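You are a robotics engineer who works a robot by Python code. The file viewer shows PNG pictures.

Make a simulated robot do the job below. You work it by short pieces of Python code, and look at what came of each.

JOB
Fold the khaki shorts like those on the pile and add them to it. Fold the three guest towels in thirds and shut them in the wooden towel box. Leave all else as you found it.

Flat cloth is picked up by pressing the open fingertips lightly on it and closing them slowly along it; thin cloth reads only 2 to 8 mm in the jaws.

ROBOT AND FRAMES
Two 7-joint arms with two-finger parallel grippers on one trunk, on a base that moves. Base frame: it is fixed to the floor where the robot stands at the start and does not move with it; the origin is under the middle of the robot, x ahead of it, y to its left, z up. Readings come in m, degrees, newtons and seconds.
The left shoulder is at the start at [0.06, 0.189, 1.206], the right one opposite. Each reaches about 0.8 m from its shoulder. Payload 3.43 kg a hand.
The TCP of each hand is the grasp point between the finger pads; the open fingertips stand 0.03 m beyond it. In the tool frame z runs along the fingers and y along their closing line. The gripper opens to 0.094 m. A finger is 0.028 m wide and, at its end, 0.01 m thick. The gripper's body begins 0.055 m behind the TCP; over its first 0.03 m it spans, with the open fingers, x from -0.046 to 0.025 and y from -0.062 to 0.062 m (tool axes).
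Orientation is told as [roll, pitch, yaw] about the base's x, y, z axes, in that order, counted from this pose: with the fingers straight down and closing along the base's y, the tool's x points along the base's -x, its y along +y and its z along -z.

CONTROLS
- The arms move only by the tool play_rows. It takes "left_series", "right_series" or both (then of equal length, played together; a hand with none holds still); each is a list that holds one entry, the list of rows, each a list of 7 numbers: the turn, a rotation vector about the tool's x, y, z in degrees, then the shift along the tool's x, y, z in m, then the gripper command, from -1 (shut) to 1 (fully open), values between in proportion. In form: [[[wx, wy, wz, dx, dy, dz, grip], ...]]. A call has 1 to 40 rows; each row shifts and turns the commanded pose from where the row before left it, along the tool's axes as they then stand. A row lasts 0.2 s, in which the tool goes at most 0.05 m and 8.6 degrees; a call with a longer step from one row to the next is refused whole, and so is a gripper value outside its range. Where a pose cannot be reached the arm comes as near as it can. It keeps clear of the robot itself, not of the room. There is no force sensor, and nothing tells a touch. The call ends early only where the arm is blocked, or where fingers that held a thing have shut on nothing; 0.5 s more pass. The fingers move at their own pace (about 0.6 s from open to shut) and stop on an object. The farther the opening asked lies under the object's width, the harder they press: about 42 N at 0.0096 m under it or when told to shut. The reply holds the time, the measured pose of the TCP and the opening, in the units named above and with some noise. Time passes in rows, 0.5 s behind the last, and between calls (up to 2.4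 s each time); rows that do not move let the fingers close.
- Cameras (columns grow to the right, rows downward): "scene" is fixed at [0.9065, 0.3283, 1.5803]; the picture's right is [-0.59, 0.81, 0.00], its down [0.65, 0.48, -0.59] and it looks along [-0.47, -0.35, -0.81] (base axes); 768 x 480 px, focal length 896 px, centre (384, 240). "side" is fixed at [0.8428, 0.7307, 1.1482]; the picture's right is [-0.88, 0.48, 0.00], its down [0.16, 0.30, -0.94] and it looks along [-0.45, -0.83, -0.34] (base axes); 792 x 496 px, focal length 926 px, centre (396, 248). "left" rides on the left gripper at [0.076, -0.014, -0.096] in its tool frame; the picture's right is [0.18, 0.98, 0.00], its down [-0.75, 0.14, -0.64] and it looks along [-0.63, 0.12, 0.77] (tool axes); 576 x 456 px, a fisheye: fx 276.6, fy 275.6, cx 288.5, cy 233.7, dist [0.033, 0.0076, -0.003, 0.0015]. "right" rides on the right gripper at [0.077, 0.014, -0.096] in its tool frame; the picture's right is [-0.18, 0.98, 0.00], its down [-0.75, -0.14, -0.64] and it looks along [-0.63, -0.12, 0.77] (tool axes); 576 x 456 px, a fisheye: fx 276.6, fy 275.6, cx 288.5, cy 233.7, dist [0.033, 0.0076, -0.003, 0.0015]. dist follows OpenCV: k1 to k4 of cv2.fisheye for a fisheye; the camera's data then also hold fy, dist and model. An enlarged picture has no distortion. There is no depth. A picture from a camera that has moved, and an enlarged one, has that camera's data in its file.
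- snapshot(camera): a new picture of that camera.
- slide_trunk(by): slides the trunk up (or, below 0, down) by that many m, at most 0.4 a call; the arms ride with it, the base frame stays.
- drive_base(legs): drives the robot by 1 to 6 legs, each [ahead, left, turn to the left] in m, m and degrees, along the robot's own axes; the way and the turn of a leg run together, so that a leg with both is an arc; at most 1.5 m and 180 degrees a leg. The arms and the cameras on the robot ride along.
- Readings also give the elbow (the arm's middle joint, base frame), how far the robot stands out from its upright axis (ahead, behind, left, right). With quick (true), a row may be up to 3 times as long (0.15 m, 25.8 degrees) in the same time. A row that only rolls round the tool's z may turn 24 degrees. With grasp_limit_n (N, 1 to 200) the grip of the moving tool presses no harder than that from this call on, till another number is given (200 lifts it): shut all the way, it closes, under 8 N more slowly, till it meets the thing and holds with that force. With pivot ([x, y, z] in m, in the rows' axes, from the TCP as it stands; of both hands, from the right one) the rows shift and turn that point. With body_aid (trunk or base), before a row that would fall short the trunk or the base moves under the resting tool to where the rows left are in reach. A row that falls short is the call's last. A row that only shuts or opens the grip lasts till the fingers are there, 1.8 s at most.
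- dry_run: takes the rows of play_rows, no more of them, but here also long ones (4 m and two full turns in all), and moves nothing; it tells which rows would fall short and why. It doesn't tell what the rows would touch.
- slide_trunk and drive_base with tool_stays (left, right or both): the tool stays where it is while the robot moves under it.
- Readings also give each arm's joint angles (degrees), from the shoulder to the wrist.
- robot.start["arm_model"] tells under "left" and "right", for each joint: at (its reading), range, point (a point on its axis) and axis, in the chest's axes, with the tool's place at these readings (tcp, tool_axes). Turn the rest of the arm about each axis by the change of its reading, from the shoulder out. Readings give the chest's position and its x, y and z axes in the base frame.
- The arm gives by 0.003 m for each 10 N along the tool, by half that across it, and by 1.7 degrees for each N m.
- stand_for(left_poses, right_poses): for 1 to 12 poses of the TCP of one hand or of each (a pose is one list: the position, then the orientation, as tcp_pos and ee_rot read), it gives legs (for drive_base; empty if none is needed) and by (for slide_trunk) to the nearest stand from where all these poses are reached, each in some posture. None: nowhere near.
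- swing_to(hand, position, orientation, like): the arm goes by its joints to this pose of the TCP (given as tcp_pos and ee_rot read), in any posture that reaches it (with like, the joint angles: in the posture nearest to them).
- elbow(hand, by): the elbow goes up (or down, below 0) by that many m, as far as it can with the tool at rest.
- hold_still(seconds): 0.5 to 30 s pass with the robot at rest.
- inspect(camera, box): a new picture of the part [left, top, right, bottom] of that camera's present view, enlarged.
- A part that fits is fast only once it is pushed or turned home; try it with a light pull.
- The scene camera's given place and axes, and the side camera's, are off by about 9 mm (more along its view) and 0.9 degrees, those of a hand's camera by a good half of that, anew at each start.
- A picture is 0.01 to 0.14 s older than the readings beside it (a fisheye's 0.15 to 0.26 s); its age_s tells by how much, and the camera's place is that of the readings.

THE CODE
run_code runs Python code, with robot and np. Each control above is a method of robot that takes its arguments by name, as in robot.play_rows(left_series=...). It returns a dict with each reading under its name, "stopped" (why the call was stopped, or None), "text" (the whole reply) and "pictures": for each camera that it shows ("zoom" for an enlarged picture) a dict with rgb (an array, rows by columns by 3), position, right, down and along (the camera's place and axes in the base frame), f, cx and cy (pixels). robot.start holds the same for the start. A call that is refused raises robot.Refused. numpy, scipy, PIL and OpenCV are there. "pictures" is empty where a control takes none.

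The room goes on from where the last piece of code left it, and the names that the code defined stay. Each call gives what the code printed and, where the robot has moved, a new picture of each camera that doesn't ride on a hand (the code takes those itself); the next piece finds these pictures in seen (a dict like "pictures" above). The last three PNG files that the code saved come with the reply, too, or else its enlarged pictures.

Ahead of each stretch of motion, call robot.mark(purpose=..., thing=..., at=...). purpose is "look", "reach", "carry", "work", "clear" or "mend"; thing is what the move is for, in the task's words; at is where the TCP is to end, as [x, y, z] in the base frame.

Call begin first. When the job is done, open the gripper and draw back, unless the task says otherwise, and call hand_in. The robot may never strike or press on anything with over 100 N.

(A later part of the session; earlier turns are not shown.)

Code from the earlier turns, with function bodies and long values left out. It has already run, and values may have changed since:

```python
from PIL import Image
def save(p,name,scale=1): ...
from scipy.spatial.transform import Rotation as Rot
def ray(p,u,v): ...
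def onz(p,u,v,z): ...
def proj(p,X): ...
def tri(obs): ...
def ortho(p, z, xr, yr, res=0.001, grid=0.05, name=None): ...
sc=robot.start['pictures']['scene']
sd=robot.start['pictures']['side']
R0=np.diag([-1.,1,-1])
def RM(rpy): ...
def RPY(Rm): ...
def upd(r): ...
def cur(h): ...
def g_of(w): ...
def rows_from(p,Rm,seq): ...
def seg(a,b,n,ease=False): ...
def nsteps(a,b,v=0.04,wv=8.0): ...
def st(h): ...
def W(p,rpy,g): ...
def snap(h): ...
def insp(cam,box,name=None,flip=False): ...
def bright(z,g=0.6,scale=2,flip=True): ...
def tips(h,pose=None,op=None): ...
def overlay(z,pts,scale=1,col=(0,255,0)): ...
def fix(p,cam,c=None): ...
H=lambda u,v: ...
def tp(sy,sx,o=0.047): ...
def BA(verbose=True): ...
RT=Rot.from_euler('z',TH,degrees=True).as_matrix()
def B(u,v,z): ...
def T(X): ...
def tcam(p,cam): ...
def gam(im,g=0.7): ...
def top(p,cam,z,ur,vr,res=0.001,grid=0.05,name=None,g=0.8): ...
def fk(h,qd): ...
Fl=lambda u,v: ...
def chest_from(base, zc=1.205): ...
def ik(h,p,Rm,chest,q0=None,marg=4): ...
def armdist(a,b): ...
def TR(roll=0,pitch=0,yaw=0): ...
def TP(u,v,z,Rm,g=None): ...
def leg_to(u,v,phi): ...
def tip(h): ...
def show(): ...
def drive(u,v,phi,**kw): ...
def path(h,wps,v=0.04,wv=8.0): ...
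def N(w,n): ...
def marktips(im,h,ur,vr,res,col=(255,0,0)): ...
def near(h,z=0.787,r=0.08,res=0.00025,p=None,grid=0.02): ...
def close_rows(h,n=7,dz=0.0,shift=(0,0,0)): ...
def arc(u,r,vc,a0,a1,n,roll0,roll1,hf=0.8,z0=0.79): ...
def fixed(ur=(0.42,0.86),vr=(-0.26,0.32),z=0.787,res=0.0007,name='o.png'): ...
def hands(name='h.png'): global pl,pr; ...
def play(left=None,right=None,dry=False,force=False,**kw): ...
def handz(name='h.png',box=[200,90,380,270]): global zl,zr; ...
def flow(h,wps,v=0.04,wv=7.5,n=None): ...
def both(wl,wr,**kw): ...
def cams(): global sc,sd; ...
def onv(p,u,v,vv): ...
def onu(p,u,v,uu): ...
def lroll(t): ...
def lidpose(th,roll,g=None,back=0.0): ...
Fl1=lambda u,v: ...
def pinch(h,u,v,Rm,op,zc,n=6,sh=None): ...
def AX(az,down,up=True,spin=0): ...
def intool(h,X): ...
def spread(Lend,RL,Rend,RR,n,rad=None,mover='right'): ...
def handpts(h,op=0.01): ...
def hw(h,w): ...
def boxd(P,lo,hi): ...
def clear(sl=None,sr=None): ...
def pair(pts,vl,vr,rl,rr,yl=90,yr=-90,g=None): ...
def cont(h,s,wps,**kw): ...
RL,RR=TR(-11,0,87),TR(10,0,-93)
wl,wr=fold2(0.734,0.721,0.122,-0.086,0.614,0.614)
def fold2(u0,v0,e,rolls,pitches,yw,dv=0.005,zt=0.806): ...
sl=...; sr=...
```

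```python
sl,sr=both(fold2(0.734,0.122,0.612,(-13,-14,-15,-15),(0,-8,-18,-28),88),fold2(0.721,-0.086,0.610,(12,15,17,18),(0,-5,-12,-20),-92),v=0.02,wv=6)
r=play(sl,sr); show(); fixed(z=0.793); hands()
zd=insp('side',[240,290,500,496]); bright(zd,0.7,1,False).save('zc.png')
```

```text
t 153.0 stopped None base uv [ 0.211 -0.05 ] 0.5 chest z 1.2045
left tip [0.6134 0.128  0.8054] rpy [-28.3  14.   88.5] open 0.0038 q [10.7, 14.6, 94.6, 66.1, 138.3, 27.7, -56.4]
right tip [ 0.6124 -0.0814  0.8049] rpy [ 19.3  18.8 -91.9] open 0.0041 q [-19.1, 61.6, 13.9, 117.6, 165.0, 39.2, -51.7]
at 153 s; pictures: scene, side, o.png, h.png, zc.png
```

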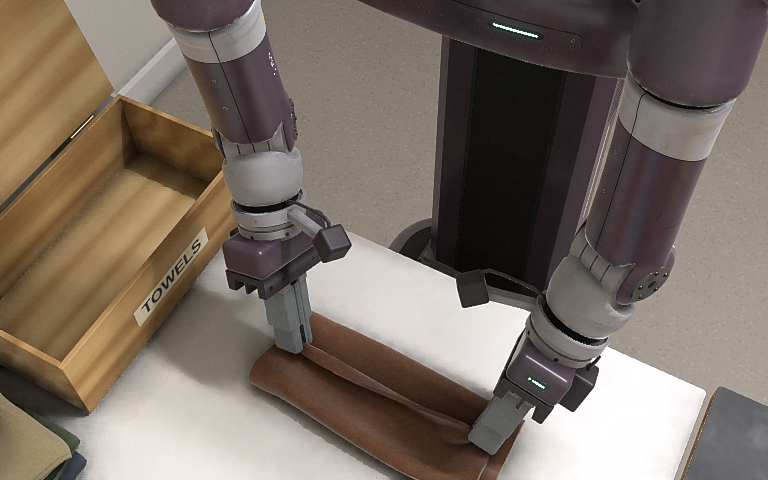

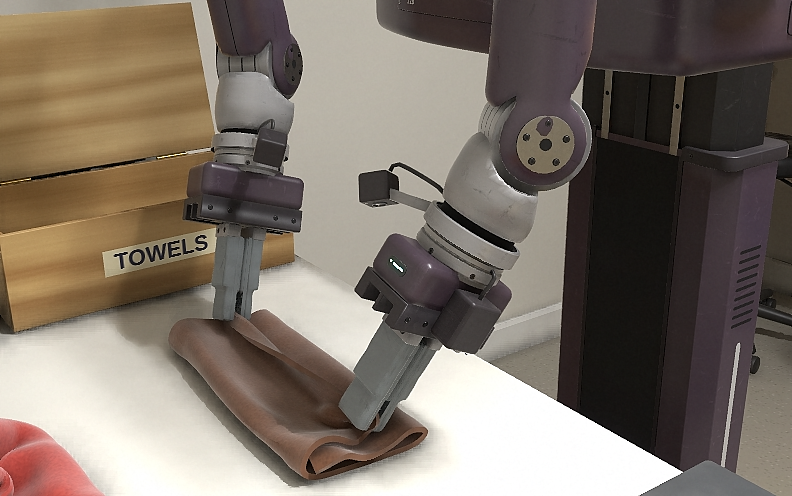

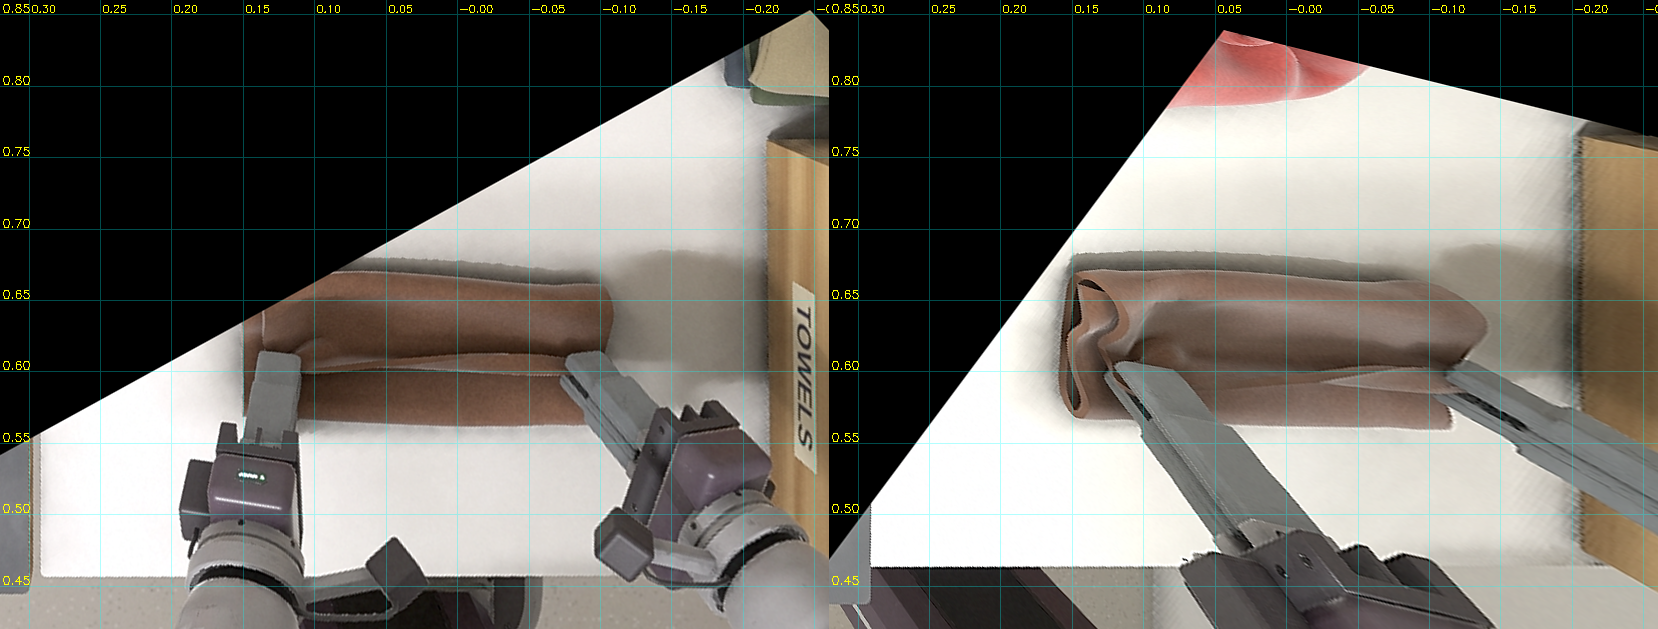

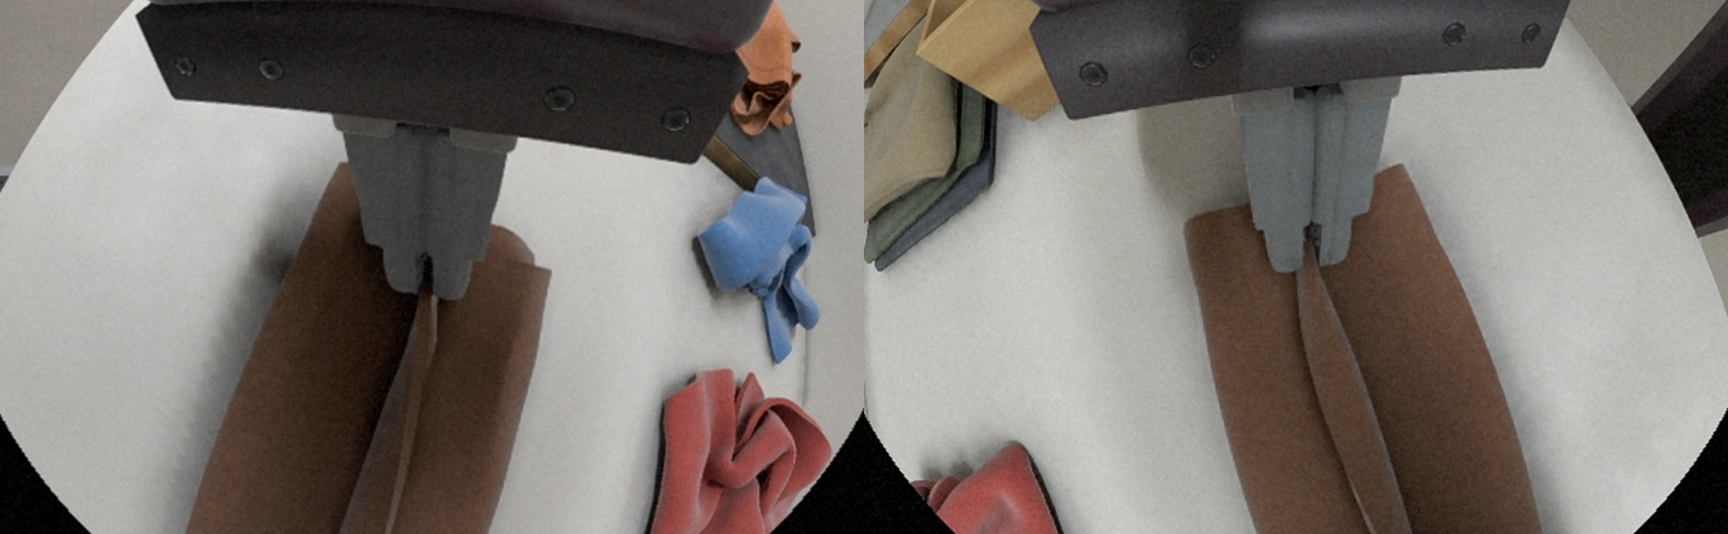

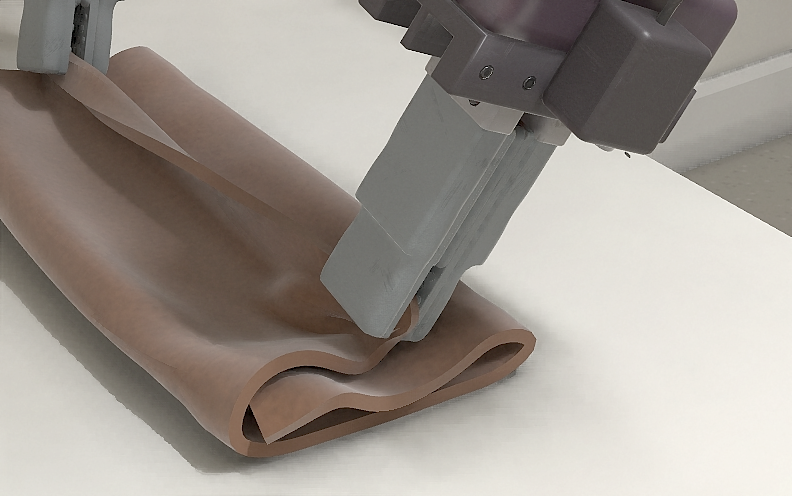

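```python
g=g_of(0.034)
sl=path('left',[N(TP(0.601,0.128,0.806,TR(-15,-27,88)),2),N(TP(0.584,0.128,0.810,TR(-14,-16,88),g),3),N(TP(0.566,0.128,0.812,TR(-14,-9,88),g),2),N(TP(0.555,0.135,0.85,TR(-14,-4,88),g),2)])
sr=path('right',[N(TP(0.598,-0.082,0.806,TR(19,-17,-92)),2),N(TP(0.581,-0.082,0.809,TR(18,-10,-92),g),3),N(TP(0.563,-0.082,0.811,TR(17,-5,-92),g),2),N(TP(0.555,-0.085,0.85,TR(15,0,-92),g),2)])
print(clear(sl,sr))
robot.mark(purpose='clear',thing='brown guest towel',at=sr[-1][0].tolist())
r=play(sl,sr); show(); fixed(z=0.795)
zd=insp('side',[240,290,500,496]); bright(zd,0.7,1,False).save('zc.png')
```

```text
{'hands': (0.049, 6), 'Lz': (0.015, 2), 'Rz': (0.016, 2)}
t 155.4 stopped None base uv [ 0.211 -0.05 ] 0.5 chest z 1.2083
left tip [0.5556 0.1359 0.8491] rpy [-4.5 13.6 88.2] open 0.0343 q [11.5, 30.1, 46.5, 104.3, 99.0, 14.4, -22.1]
right tip [ 0.5577 -0.0858  0.8502] rpy [ -0.6  14.8 -92.1] open 0.0346 q [-18.4, 55.1, 4.3, 124.7, 121.7, 16.6, -11.6]
at 155 s; pictures: scene, side, o.png, zc.png
```

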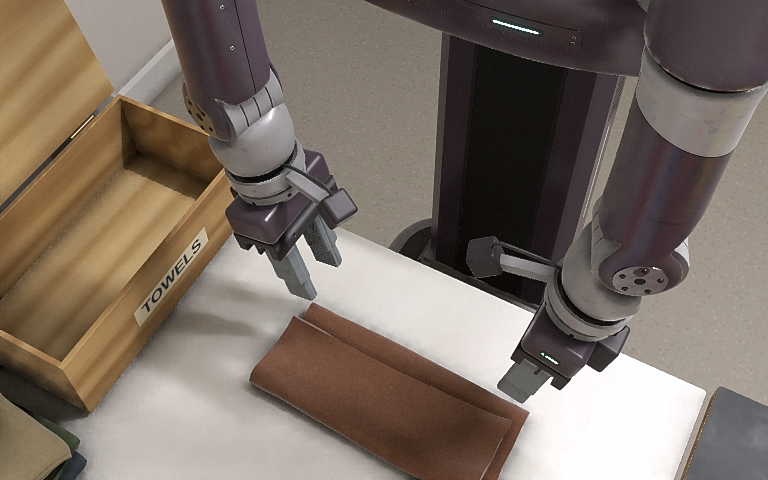

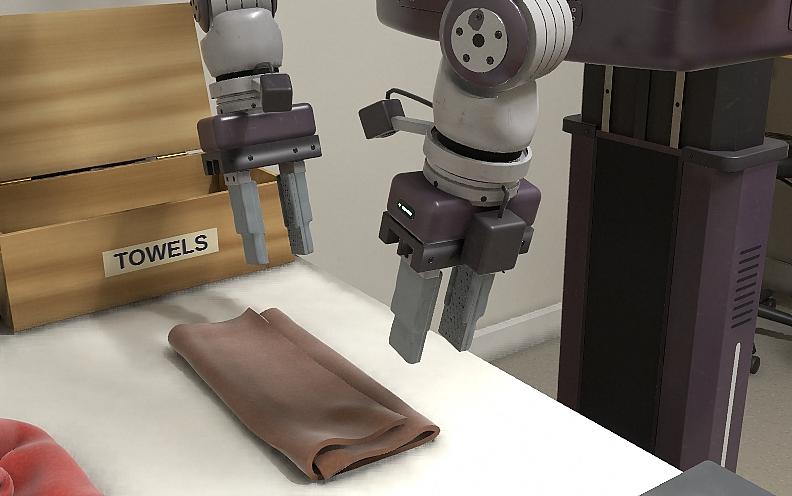

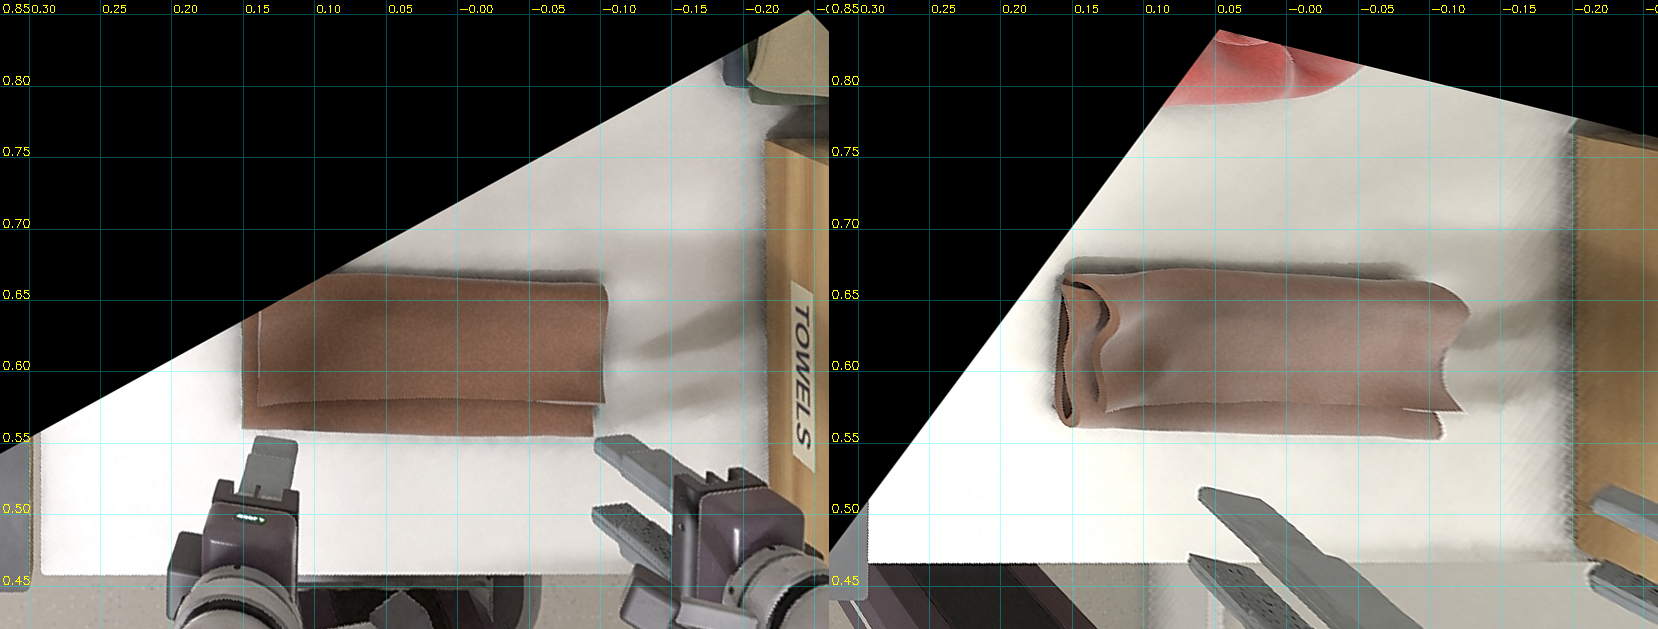

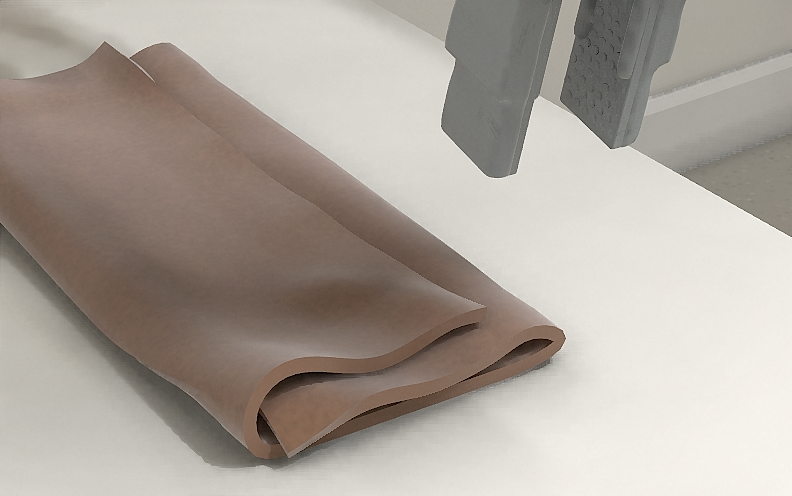

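```python
for base in((0.211,-0.05,0.5),(0.22,-0.10,-10),(0.22,-0.11,-18),(0.21,-0.12,-25),(0.23,-0.08,-22)):
    ch=chest_from(base,1.205); out=[]; ql=qr=None
    for (pa,pb) in((TP(.61,.125,.79,TR()),TP(.61,-.08,.79,TR())),(TP(.70,-.30,.935,TR(-8,0,-90)),TP(.54,-.30,.935,TR(0,0,-90))),(TP(.70,-.306,.803,TR(-8,0,-90)),TP(.54,-.306,.803,TR(0,0,-90))),(TP(.74,.12,.787,TR(-11,0,90)),TP(.74,-.09,.787,TR(10,0,-90)))):
        ql,el,A=ik('left',pa[0],pa[1],ch,ql); qr,er,Bq=ik('right',pb[0],pb[1],ch,qr)
        out.append((round(el,1),round(er,1),round(float(armdist(A,Bq)),3)))
    print(base,out)
```

```text
(0.211, -0.05, 0.5) [(0.0, 0.0, 0.205), (16.1, 0.0, 0.134), (19.6, 0.0, 0.134), (0.0, 47.4, 0.224)]
(0.22, -0.1, -10) [(0.0, 0.0, 0.205), (0.0, 0.0, 0.141), (0.0, 0.0, 0.135), (0.0, 59.7, 0.226)]
(0.22, -0.11, -18) [(0.0, 0.0, 0.205), (0.0, 0.0, 0.145), (0.0, 0.0, 0.141), (0.0, 0.0, 0.221)]
(0.21, -0.12, -25) [(0.0, 0.0, 0.205), (0.0, 0.0, 0.146), (0.0, 0.0, 0.149), (0.0, 17.5, 0.224)]
(0.23, -0.08, -22) [(0.0, 0.0, 0.205), (0.0, 0.0, 0.148), (0.0, 0.0, 0.147), (0.0, 0.0, 0.221)]
at 155 s; pictures: none, as the robot has not moved
```

```python
g=g_of(0.058)
RL,RR=TR(-6,0,-2),TR(6,0,-2)
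sl,sr=both([TP(0.59,0.133,0.85,TR(-10,-2,45)),TP(0.619,0.129,0.822,RL,g)],[TP(0.59,-0.083,0.85,TR(10,0,-47)),TP(0.617,-0.081,0.822,RR,g)],wv=8.3)
print(len(sl),clear(sl,sr))
robot.mark(purpose='reach',thing='brown guest towel',at=sr[-1][0].tolist())
r=play(sl,sr); show()
Image.fromarray(np.hstack([near('left',0.794,0.08,0.00025),near('right',0.794,0.08,0.00025)])).save('n.png')
```

```text
12 {'hands': (0.033, 3), 'Lz': (0.035, 11), 'Rz': (0.035, 11)}
t 159.1 stopped None base uv [ 0.211 -0.05 ] 0.5 chest z 1.2083
left tip [0.621  0.1295 0.8217] rpy [-6.   0.  -1.7] open 0.0575 q [2.7, 50.0, 23.9, 99.5, 40.7, 9.1, -45.0]
right tip [ 0.6185 -0.0815  0.8211] rpy [ 5.8  0.5 -2. ] open 0.0586 q [-21.3, 67.3, -7.4, 112.5, 45.1, 7.8, -21.2]
at 159 s; pictures: scene, side, n.png
```

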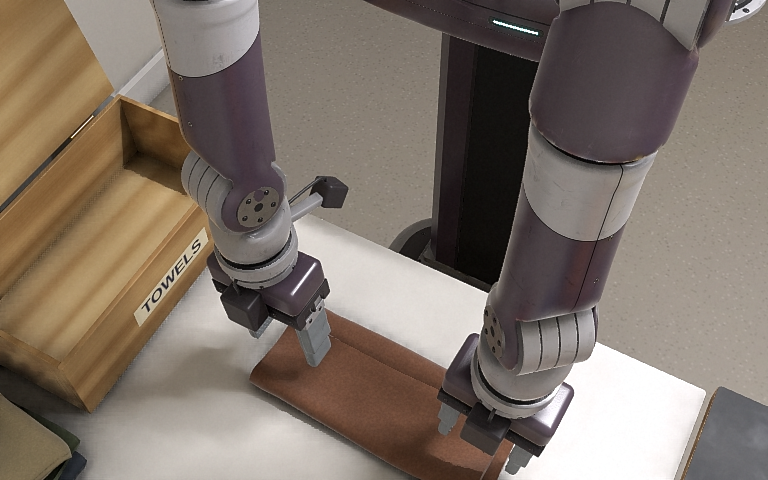

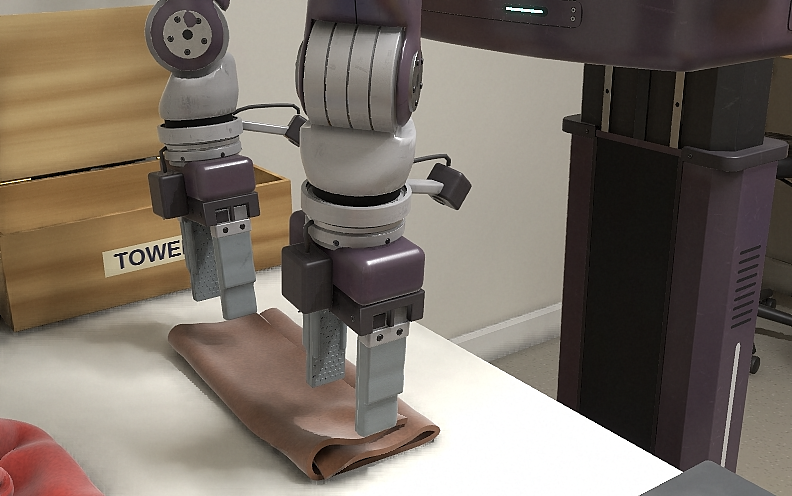

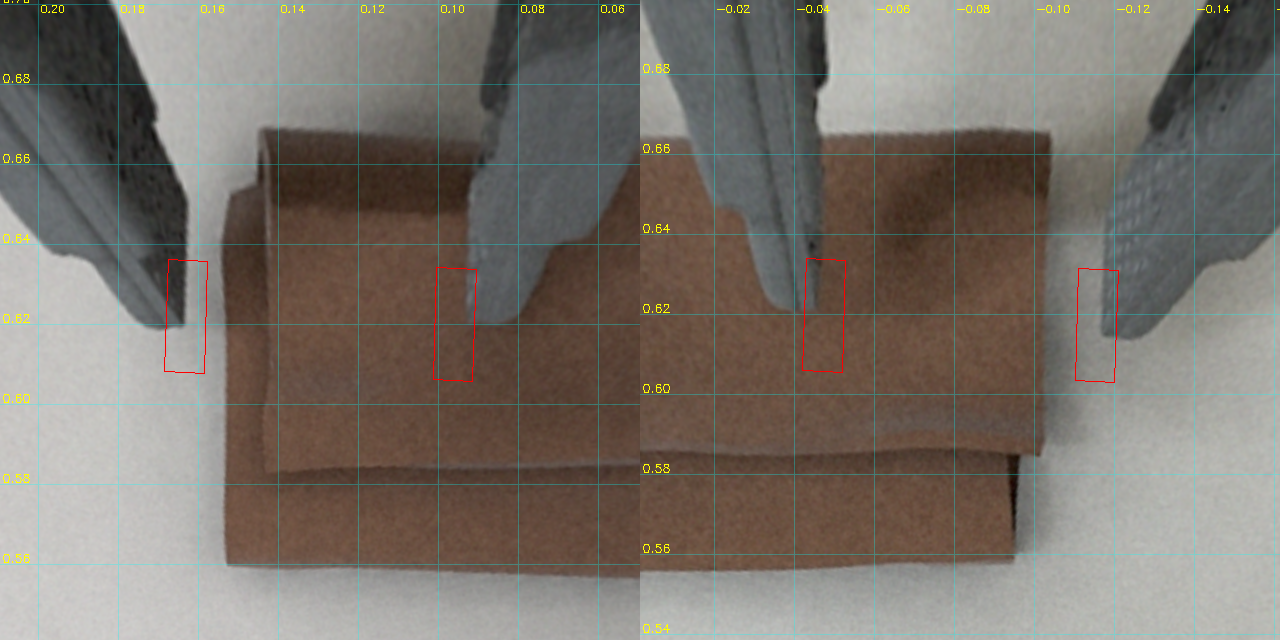

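```python
sl=path('left',[N(TP(0.616,0.129,0.80,RL),1),N(TP(0.616,0.129,0.785,RL),2)]); sr=path('right',[N(TP(0.614,-0.079,0.80,RR),1),N(TP(0.614,-0.079,0.786,RR),2)])
r=play(sl,sr); show()
robot.mark(purpose='work',thing='brown guest towel',at=sr[-1][0].tolist())
r=play(close_rows('left',7,0.0015,(0,-0.021,0))[:-1],close_rows('right',7,0.0015,(0,0.021,0))[:-1]); show(); handz()
zd=insp('side',[240,290,500,496]); bright(zd,0.7,1,False).save('zc.png')
```

```text
t 160.2 stopped None base uv [ 0.211 -0.05 ] 0.5 chest z 1.2086
left tip [0.6179 0.1295 0.7866] rpy [-6.3 -0.1 -1.7] open 0.0578 q [3.0, 52.1, 32.4, 90.0, 47.2, 8.5, -51.8]
right tip [ 0.6154 -0.079   0.7871] rpy [ 6.   0.4 -2. ] open 0.0586 q [-21.7, 70.2, -1.5, 105.8, 59.8, 6.6, -35.7]
t 162.1 stopped None base uv [ 0.211 -0.05 ] 0.5 chest z 1.2084
left tip [0.6186 0.1086 0.7895] rpy [-6.1 -0.3 -1.9] open 0.0135 q [-0.6, 51.5, 32.6, 90.4, 48.7, 8.1, -49.8]
right tip [ 0.6159 -0.0586  0.7885] rpy [ 6.2  0.1 -1.8] open 0.0119 q [-24.5, 72.0, -4.9, 106.1, 53.6, 6.9, -26.8]
at 162 s; pictures: scene, side, h.png, zc.png
```

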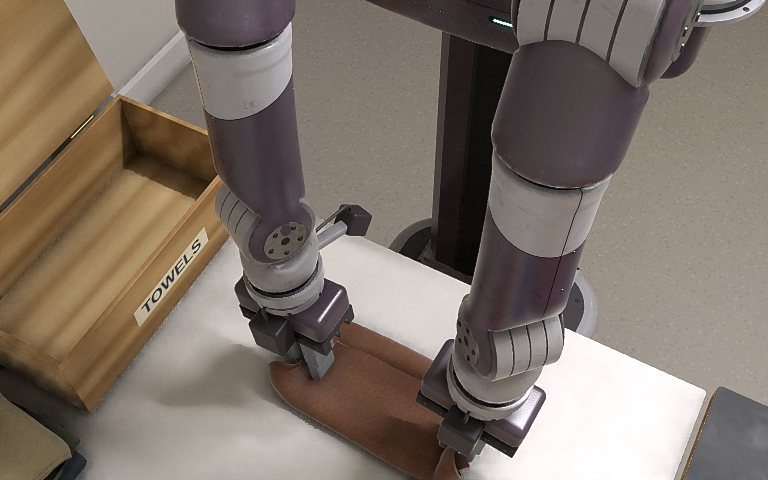

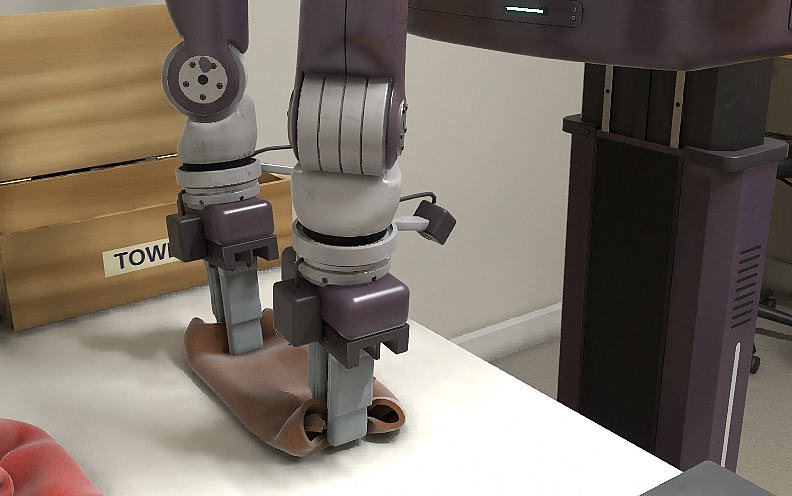

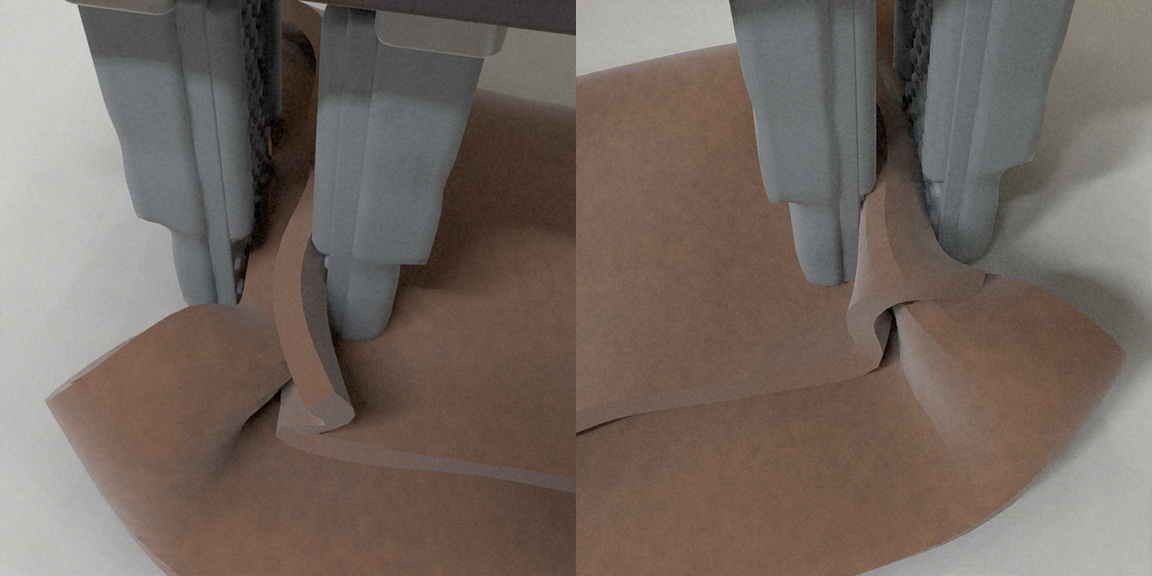

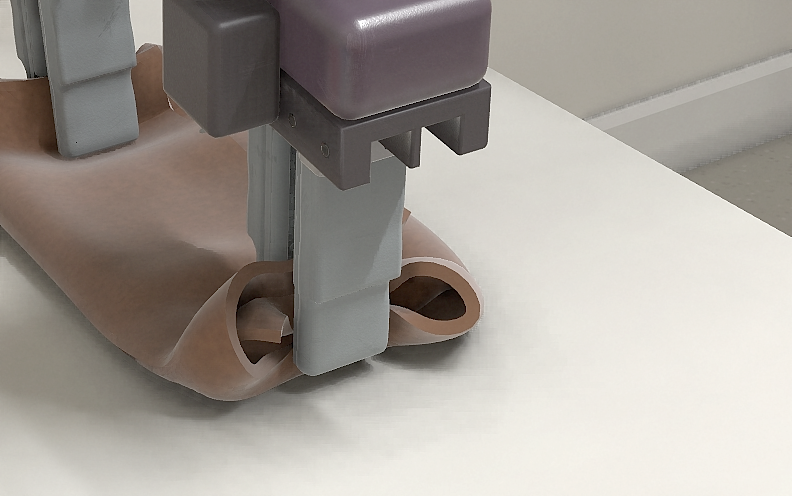

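```python
def pairpose(cu,cv,z,ang,half,tl=-6,tr=6,g=None):
    "ang: turn of the pair about vertical; tilt about the axis across the strip"
    Rz=Rot.from_euler('z',ang,degrees=True).as_matrix(); e=Rz@np.array([0,1.,0]); c=np.array([cu,cv,z])
    def Rm(t): return RT@Rz@Rot.from_euler('x',t,degrees=True).as_matrix()@R0
    return TP(*(c+e*half),Rm(tl),g),TP(*(c-e*half),Rm(tr),g)
ws=[pairpose(0.615,0.025,0.81,-2,0.083),pairpose(0.615,0.015,0.88,-10,0.083),pairpose(0.615,-0.01,0.94,-30,0.083)]
sl,sr=both([w[0] for w in ws],[w[1] for w in ws],v=0.025)
print(len(sl),clear(sl,sr))
robot.mark(purpose='carry',thing='brown guest towel',at=B(0.54,-0.306,0.835).tolist())
r=play(sl,sr); show()
zd=insp('side',[120,60,440,300]); bright(zd,0.7,1,False).save('zc.png')
```

```text
7 {'Lz': (0.023, 0), 'Rz': (0.023, 0)}
t 164.4 stopped None base uv [ 0.211 -0.05 ] 0.5 chest z 1.208
left tip [0.6579 0.0619 0.9393] rpy [ -5.6   0.1 -29.8] open 0.0116 q [-8.0, 42.8, 6.6, 104.6, 10.7, 28.6, -31.5]
right tip [ 0.5745 -0.0826  0.9395] rpy [  6.    0.1 -29.8] open 0.0103 q [-25.3, 44.8, -10.1, 133.5, 27.0, 7.5, 28.7]
at 164 s; pictures: scene, side, zc.png
```

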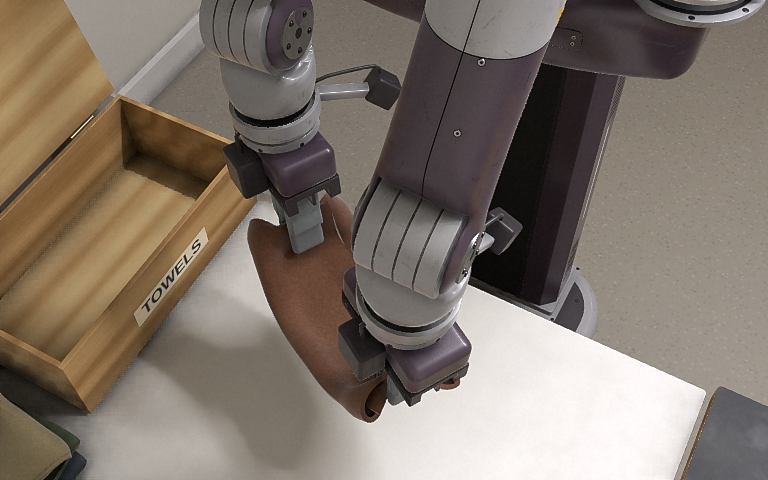

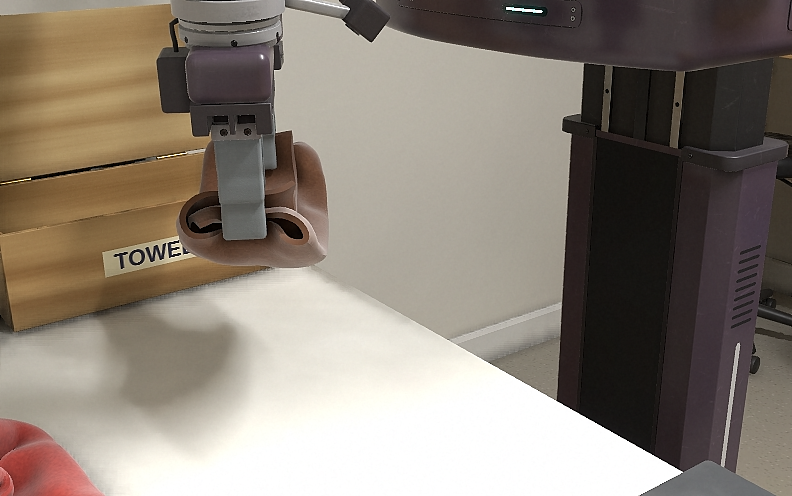

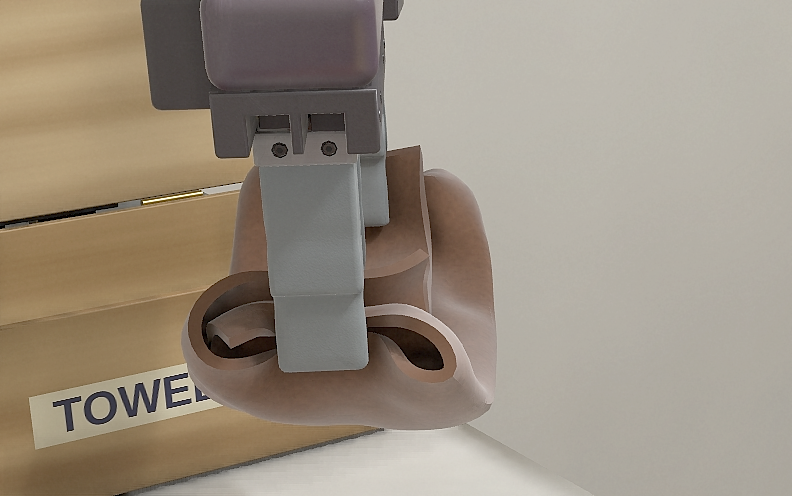

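```python
drive(0.22,-0.10,-15); show()
ws=[pairpose(0.62,-0.23,0.94,-70,0.083,-5,5),pairpose(0.62,-0.305,0.925,-90,0.083,-3,3)]
sl,sr=both([w[0] for w in ws],[w[1] for w in ws],v=0.025)
print(len(sl),clear(sl,sr))
r=play(sl,sr); show()
def boxview(z=0.879,name='o.png'):
    a=top(snap('left'),'left',z,(0.42,0.82),(-0.44,-0.16),0.0005,0.02,g=0.6); b=top(snap('right'),'right',z,(0.42,0.82),(-0.44,-0.16),0.0005,0.02,g=0.6)
    c=top(robot.snapshot(camera='scene')['pictures']['scene'],'scene',z,(0.42,0.82),(-0.44,-0.16),0.0005,0.02,g=0.6)
    Image.fromarray(np.hstack([a,b,c])).save(name)
boxview()
```

```text
t 166.3 stopped None base uv [ 0.223 -0.099] -15.2 chest z 1.2082
left tip [ 0.6812 -0.1091  0.9385] rpy [ -5.9   0.1 -45.2] open 0.0076 q [-7.8, 42.9, 6.6, 104.5, 11.3, 28.7, -32.3]
right tip [ 0.5629 -0.2265  0.939 ] rpy [  6.    0.1 -45.2] open 0.0092 q [-25.3, 44.9, -10.0, 133.5, 27.5, 7.5, 28.2]
9 {}
t 169.4 stopped None base uv [ 0.223 -0.099] -15.2 chest z 1.2082
left tip [ 0.7031 -0.306   0.9247] rpy [ -3.   -0.2 -90.1] open 0.0073 q [-28.5, 67.2, -3.2, 66.0, 2.8, 52.0, -48.2]
right tip [ 0.537  -0.3058  0.9245] rpy [  2.9   0.  -90. ] open 0.0084 q [-14.3, 46.3, -10.6, 139.2, 0.6, 2.0, 88.6]
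at 169 s; pictures: scene, side, o.png
```

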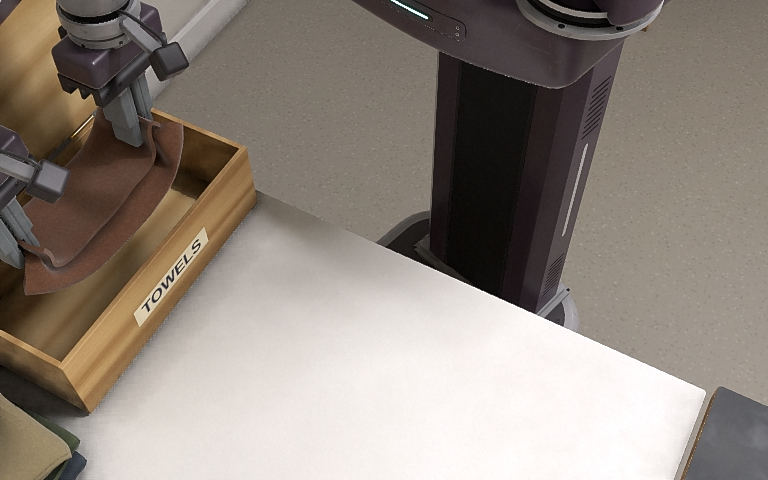

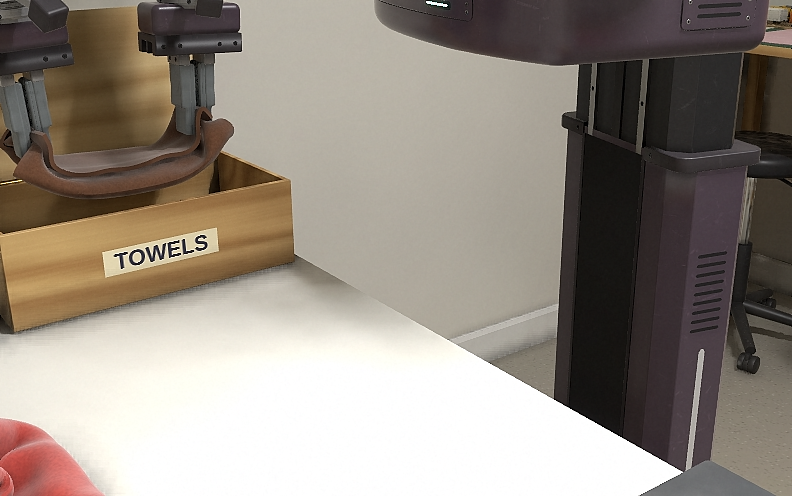

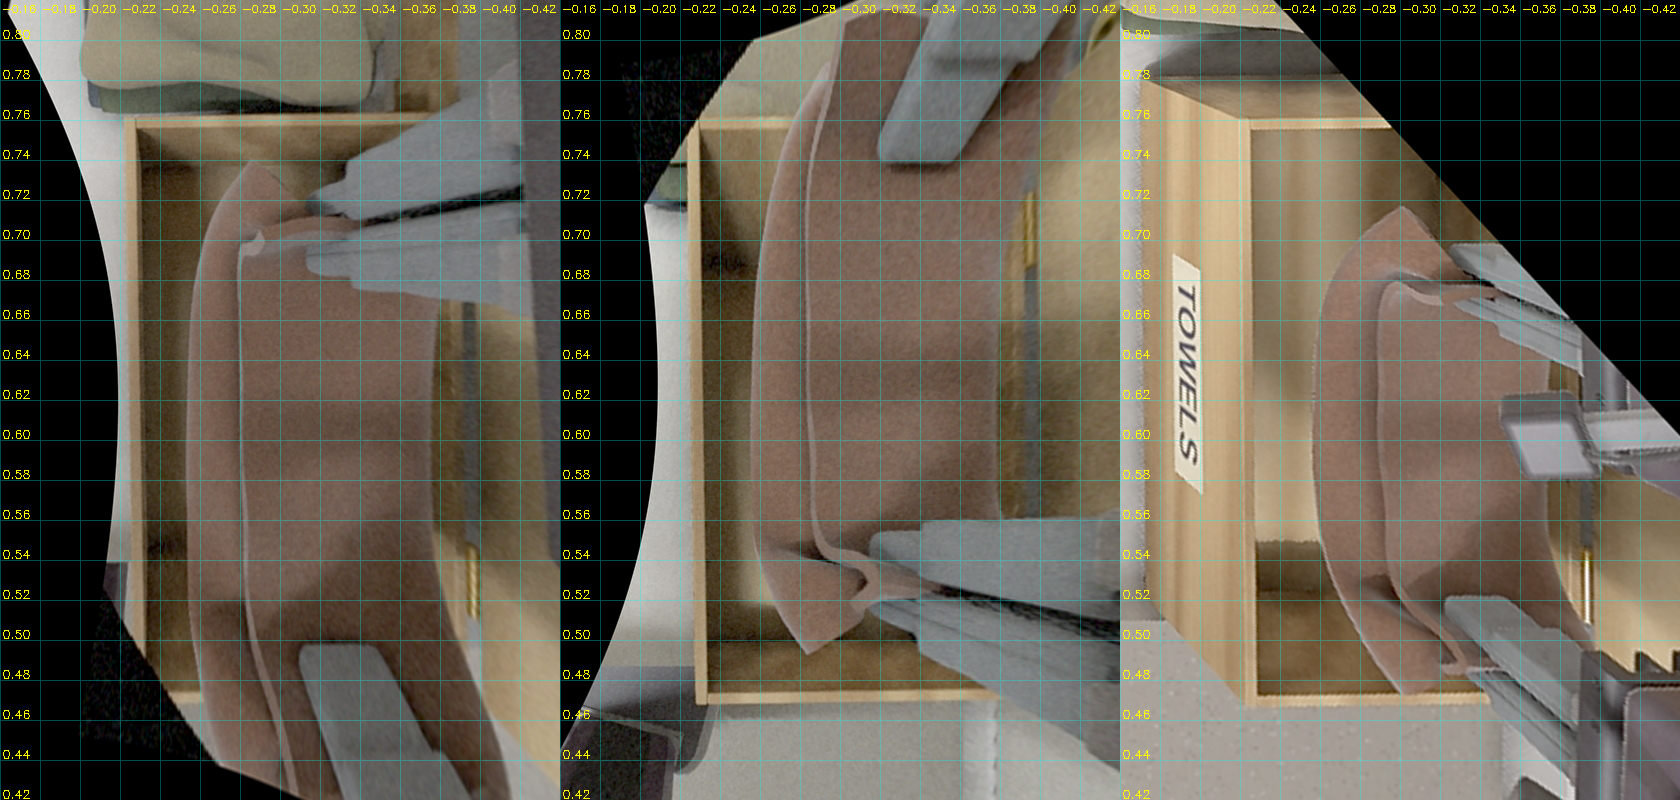

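```python
ws=[pairpose(0.616,-0.308,0.86,-90,0.086,-2,2),pairpose(0.616,-0.308,0.803,-90,0.09,-1,1)]
sl,sr=both([w[0] for w in ws],[w[1] for w in ws],v=0.022)
print(len(sl),clear(sl,sr))
r=play(sl,sr); show()
g=g_of(0.032)
a=pairpose(0.616,-0.308,0.808,-90,0.098,-1,1,g); b=pairpose(0.616,-0.305,0.90,-90,0.098,-1,1,g)
sl=path('left',[N(a[0],3),N(b[0],3)]); sr=path('right',[N(a[1],3),N(b[1],3)])
print(clear(sl,sr))
robot.mark(purpose='clear',thing='brown guest towel',at=sr[-1][0].tolist())
r=play(sl,sr); show(); boxview(0.80)
```

```text
6 {'LboxL': (0.038, 5), 'LboxR': (0.03, 5), 'LboxF': (0.007, 5), 'Llid1': (0.041, 4), 'Lz': (0.02, 5), 'RboxL': (0.038, 5), 'RboxR': (0.03, 5), 'RboxN': (0.007, 5), 'Rlid1': (0.041, 5), 'Rz': (0.02, 5)}
t 171.1 stopped None base uv [ 0.223 -0.099] -15.2 chest z 1.2085
left tip [ 0.7056 -0.3089  0.8048] rpy [ -1.4   0.  -90. ] open 0.0073 q [-29.1, 84.4, -1.5, 52.7, 1.3, 45.4, -46.7]
right tip [ 0.5272 -0.3081  0.8032] rpy [  1.5   0.2 -90.2] open 0.0084 q [-13.5, 66.7, -3.3, 126.4, -0.8, -11.3, 89.3]
{'LboxL': (0.04, 0), 'LboxR': (0.03, 0), 'LboxF': (0.009, 0), 'Llid1': (0.041, 0), 'Lz': (0.021, 0), 'RboxL': (0.04, 0), 'RboxR': (0.03, 0), 'RboxN': (0.006, 2), 'Rlid1': (0.041, 2), 'Rz': (0.021, 0)}
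t 173.6 stopped None base uv [ 0.223 -0.099] -15.2 chest z 1.2084
left tip [ 0.7147 -0.3053  0.9003] rpy [ -1.1  -0.2 -89.9] open 0.0324 q [-28.2, 69.9, -1.2, 62.5, 1.2, 49.4, -47.3]
right tip [ 0.5192 -0.3051  0.8999] rpy [  1.    0.  -90.1] open 0.0316 q [-14.4, 48.3, -5.2, 137.5, 0.4, -1.7, 88.9]
at 174 s; pictures: scene, side, o.png
```

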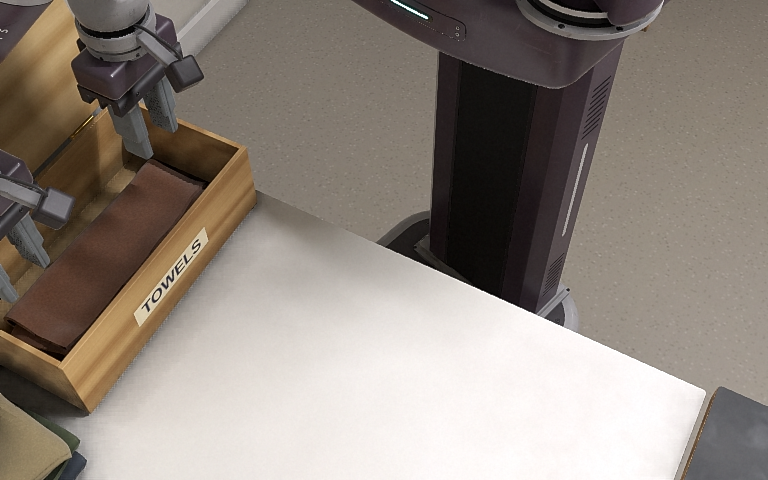

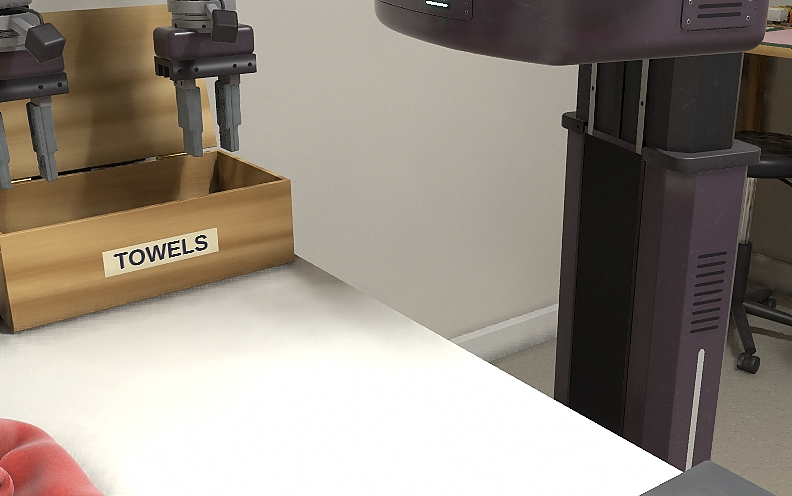

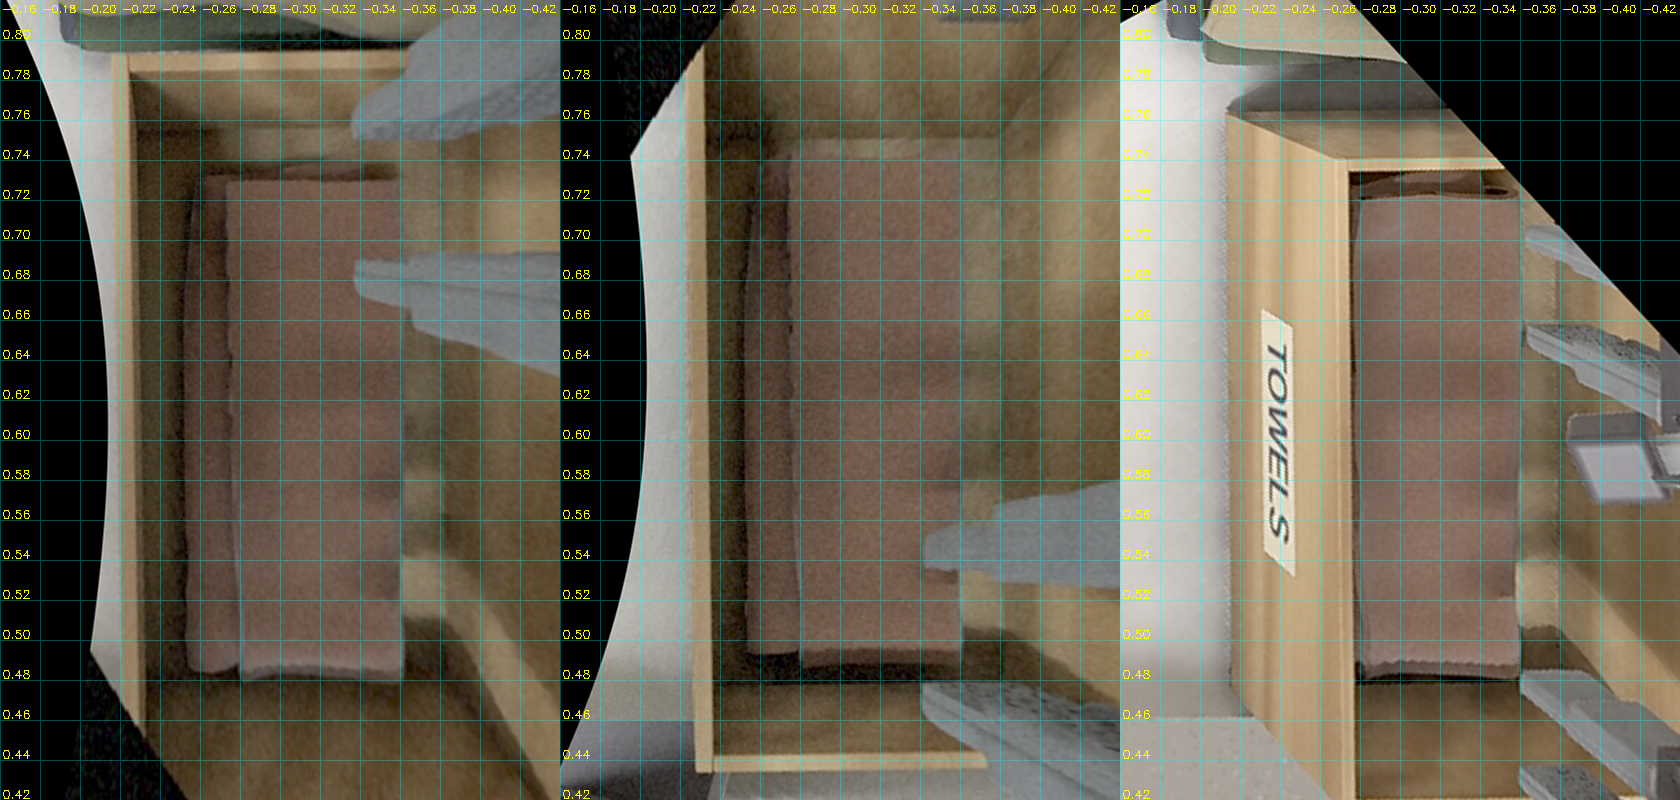

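```python
import inspect as _i
show()
```

```text
t 173.6 stopped None base uv [ 0.223 -0.099] -15.2 chest z 1.2084
left tip [ 0.7147 -0.3053  0.9003] rpy [ -1.1  -0.2 -89.9] open 0.0324 q [-28.2, 69.9, -1.2, 62.5, 1.2, 49.4, -47.3]
right tip [ 0.5192 -0.3051  0.8999] rpy [  1.    0.  -90.1] open 0.0316 q [-14.4, 48.3, -5.2, 137.5, 0.4, -1.7, 88.9]
at 174 s; pictures: none, as the robot has not moved
```

```python
cams()
a=robot.snapshot(camera='scene')['pictures']['scene']; b=robot.snapshot(camera='side')['pictures']['side']
Image.fromarray(np.vstack([np.pad(a['rgb'],((0,0),(0,24),(0,0))),b['rgb']])).save('a.png')
for nm,q in(('scene',sc),('side',sd)):
    print(nm,proj(q,np.array([[0.79,-0.02,0.79],[0.97,-0.02,0.79],[0.97,0.13,0.79],[0.79,0.13,0.79],[0.8,0.32,0.82],[1.02,0.32,0.82],[1.02,0.14,0.79]])).round(0).tolist())
```

```text
scene [[245.0, 540.0], [115.0, 744.0], [276.0, 857.0], [394.0, 627.0], [614.0, 763.0], [487.0, 1124.0], [250.0, 941.0]]
side [[48.0, 433.0], [-244.0, 525.0], [-226.0, 676.0], [121.0, 539.0], [247.0, 716.0], [-398.0, 1067.0], [-351.0, 739.0]]
at 174 s; pictures: a.png
```

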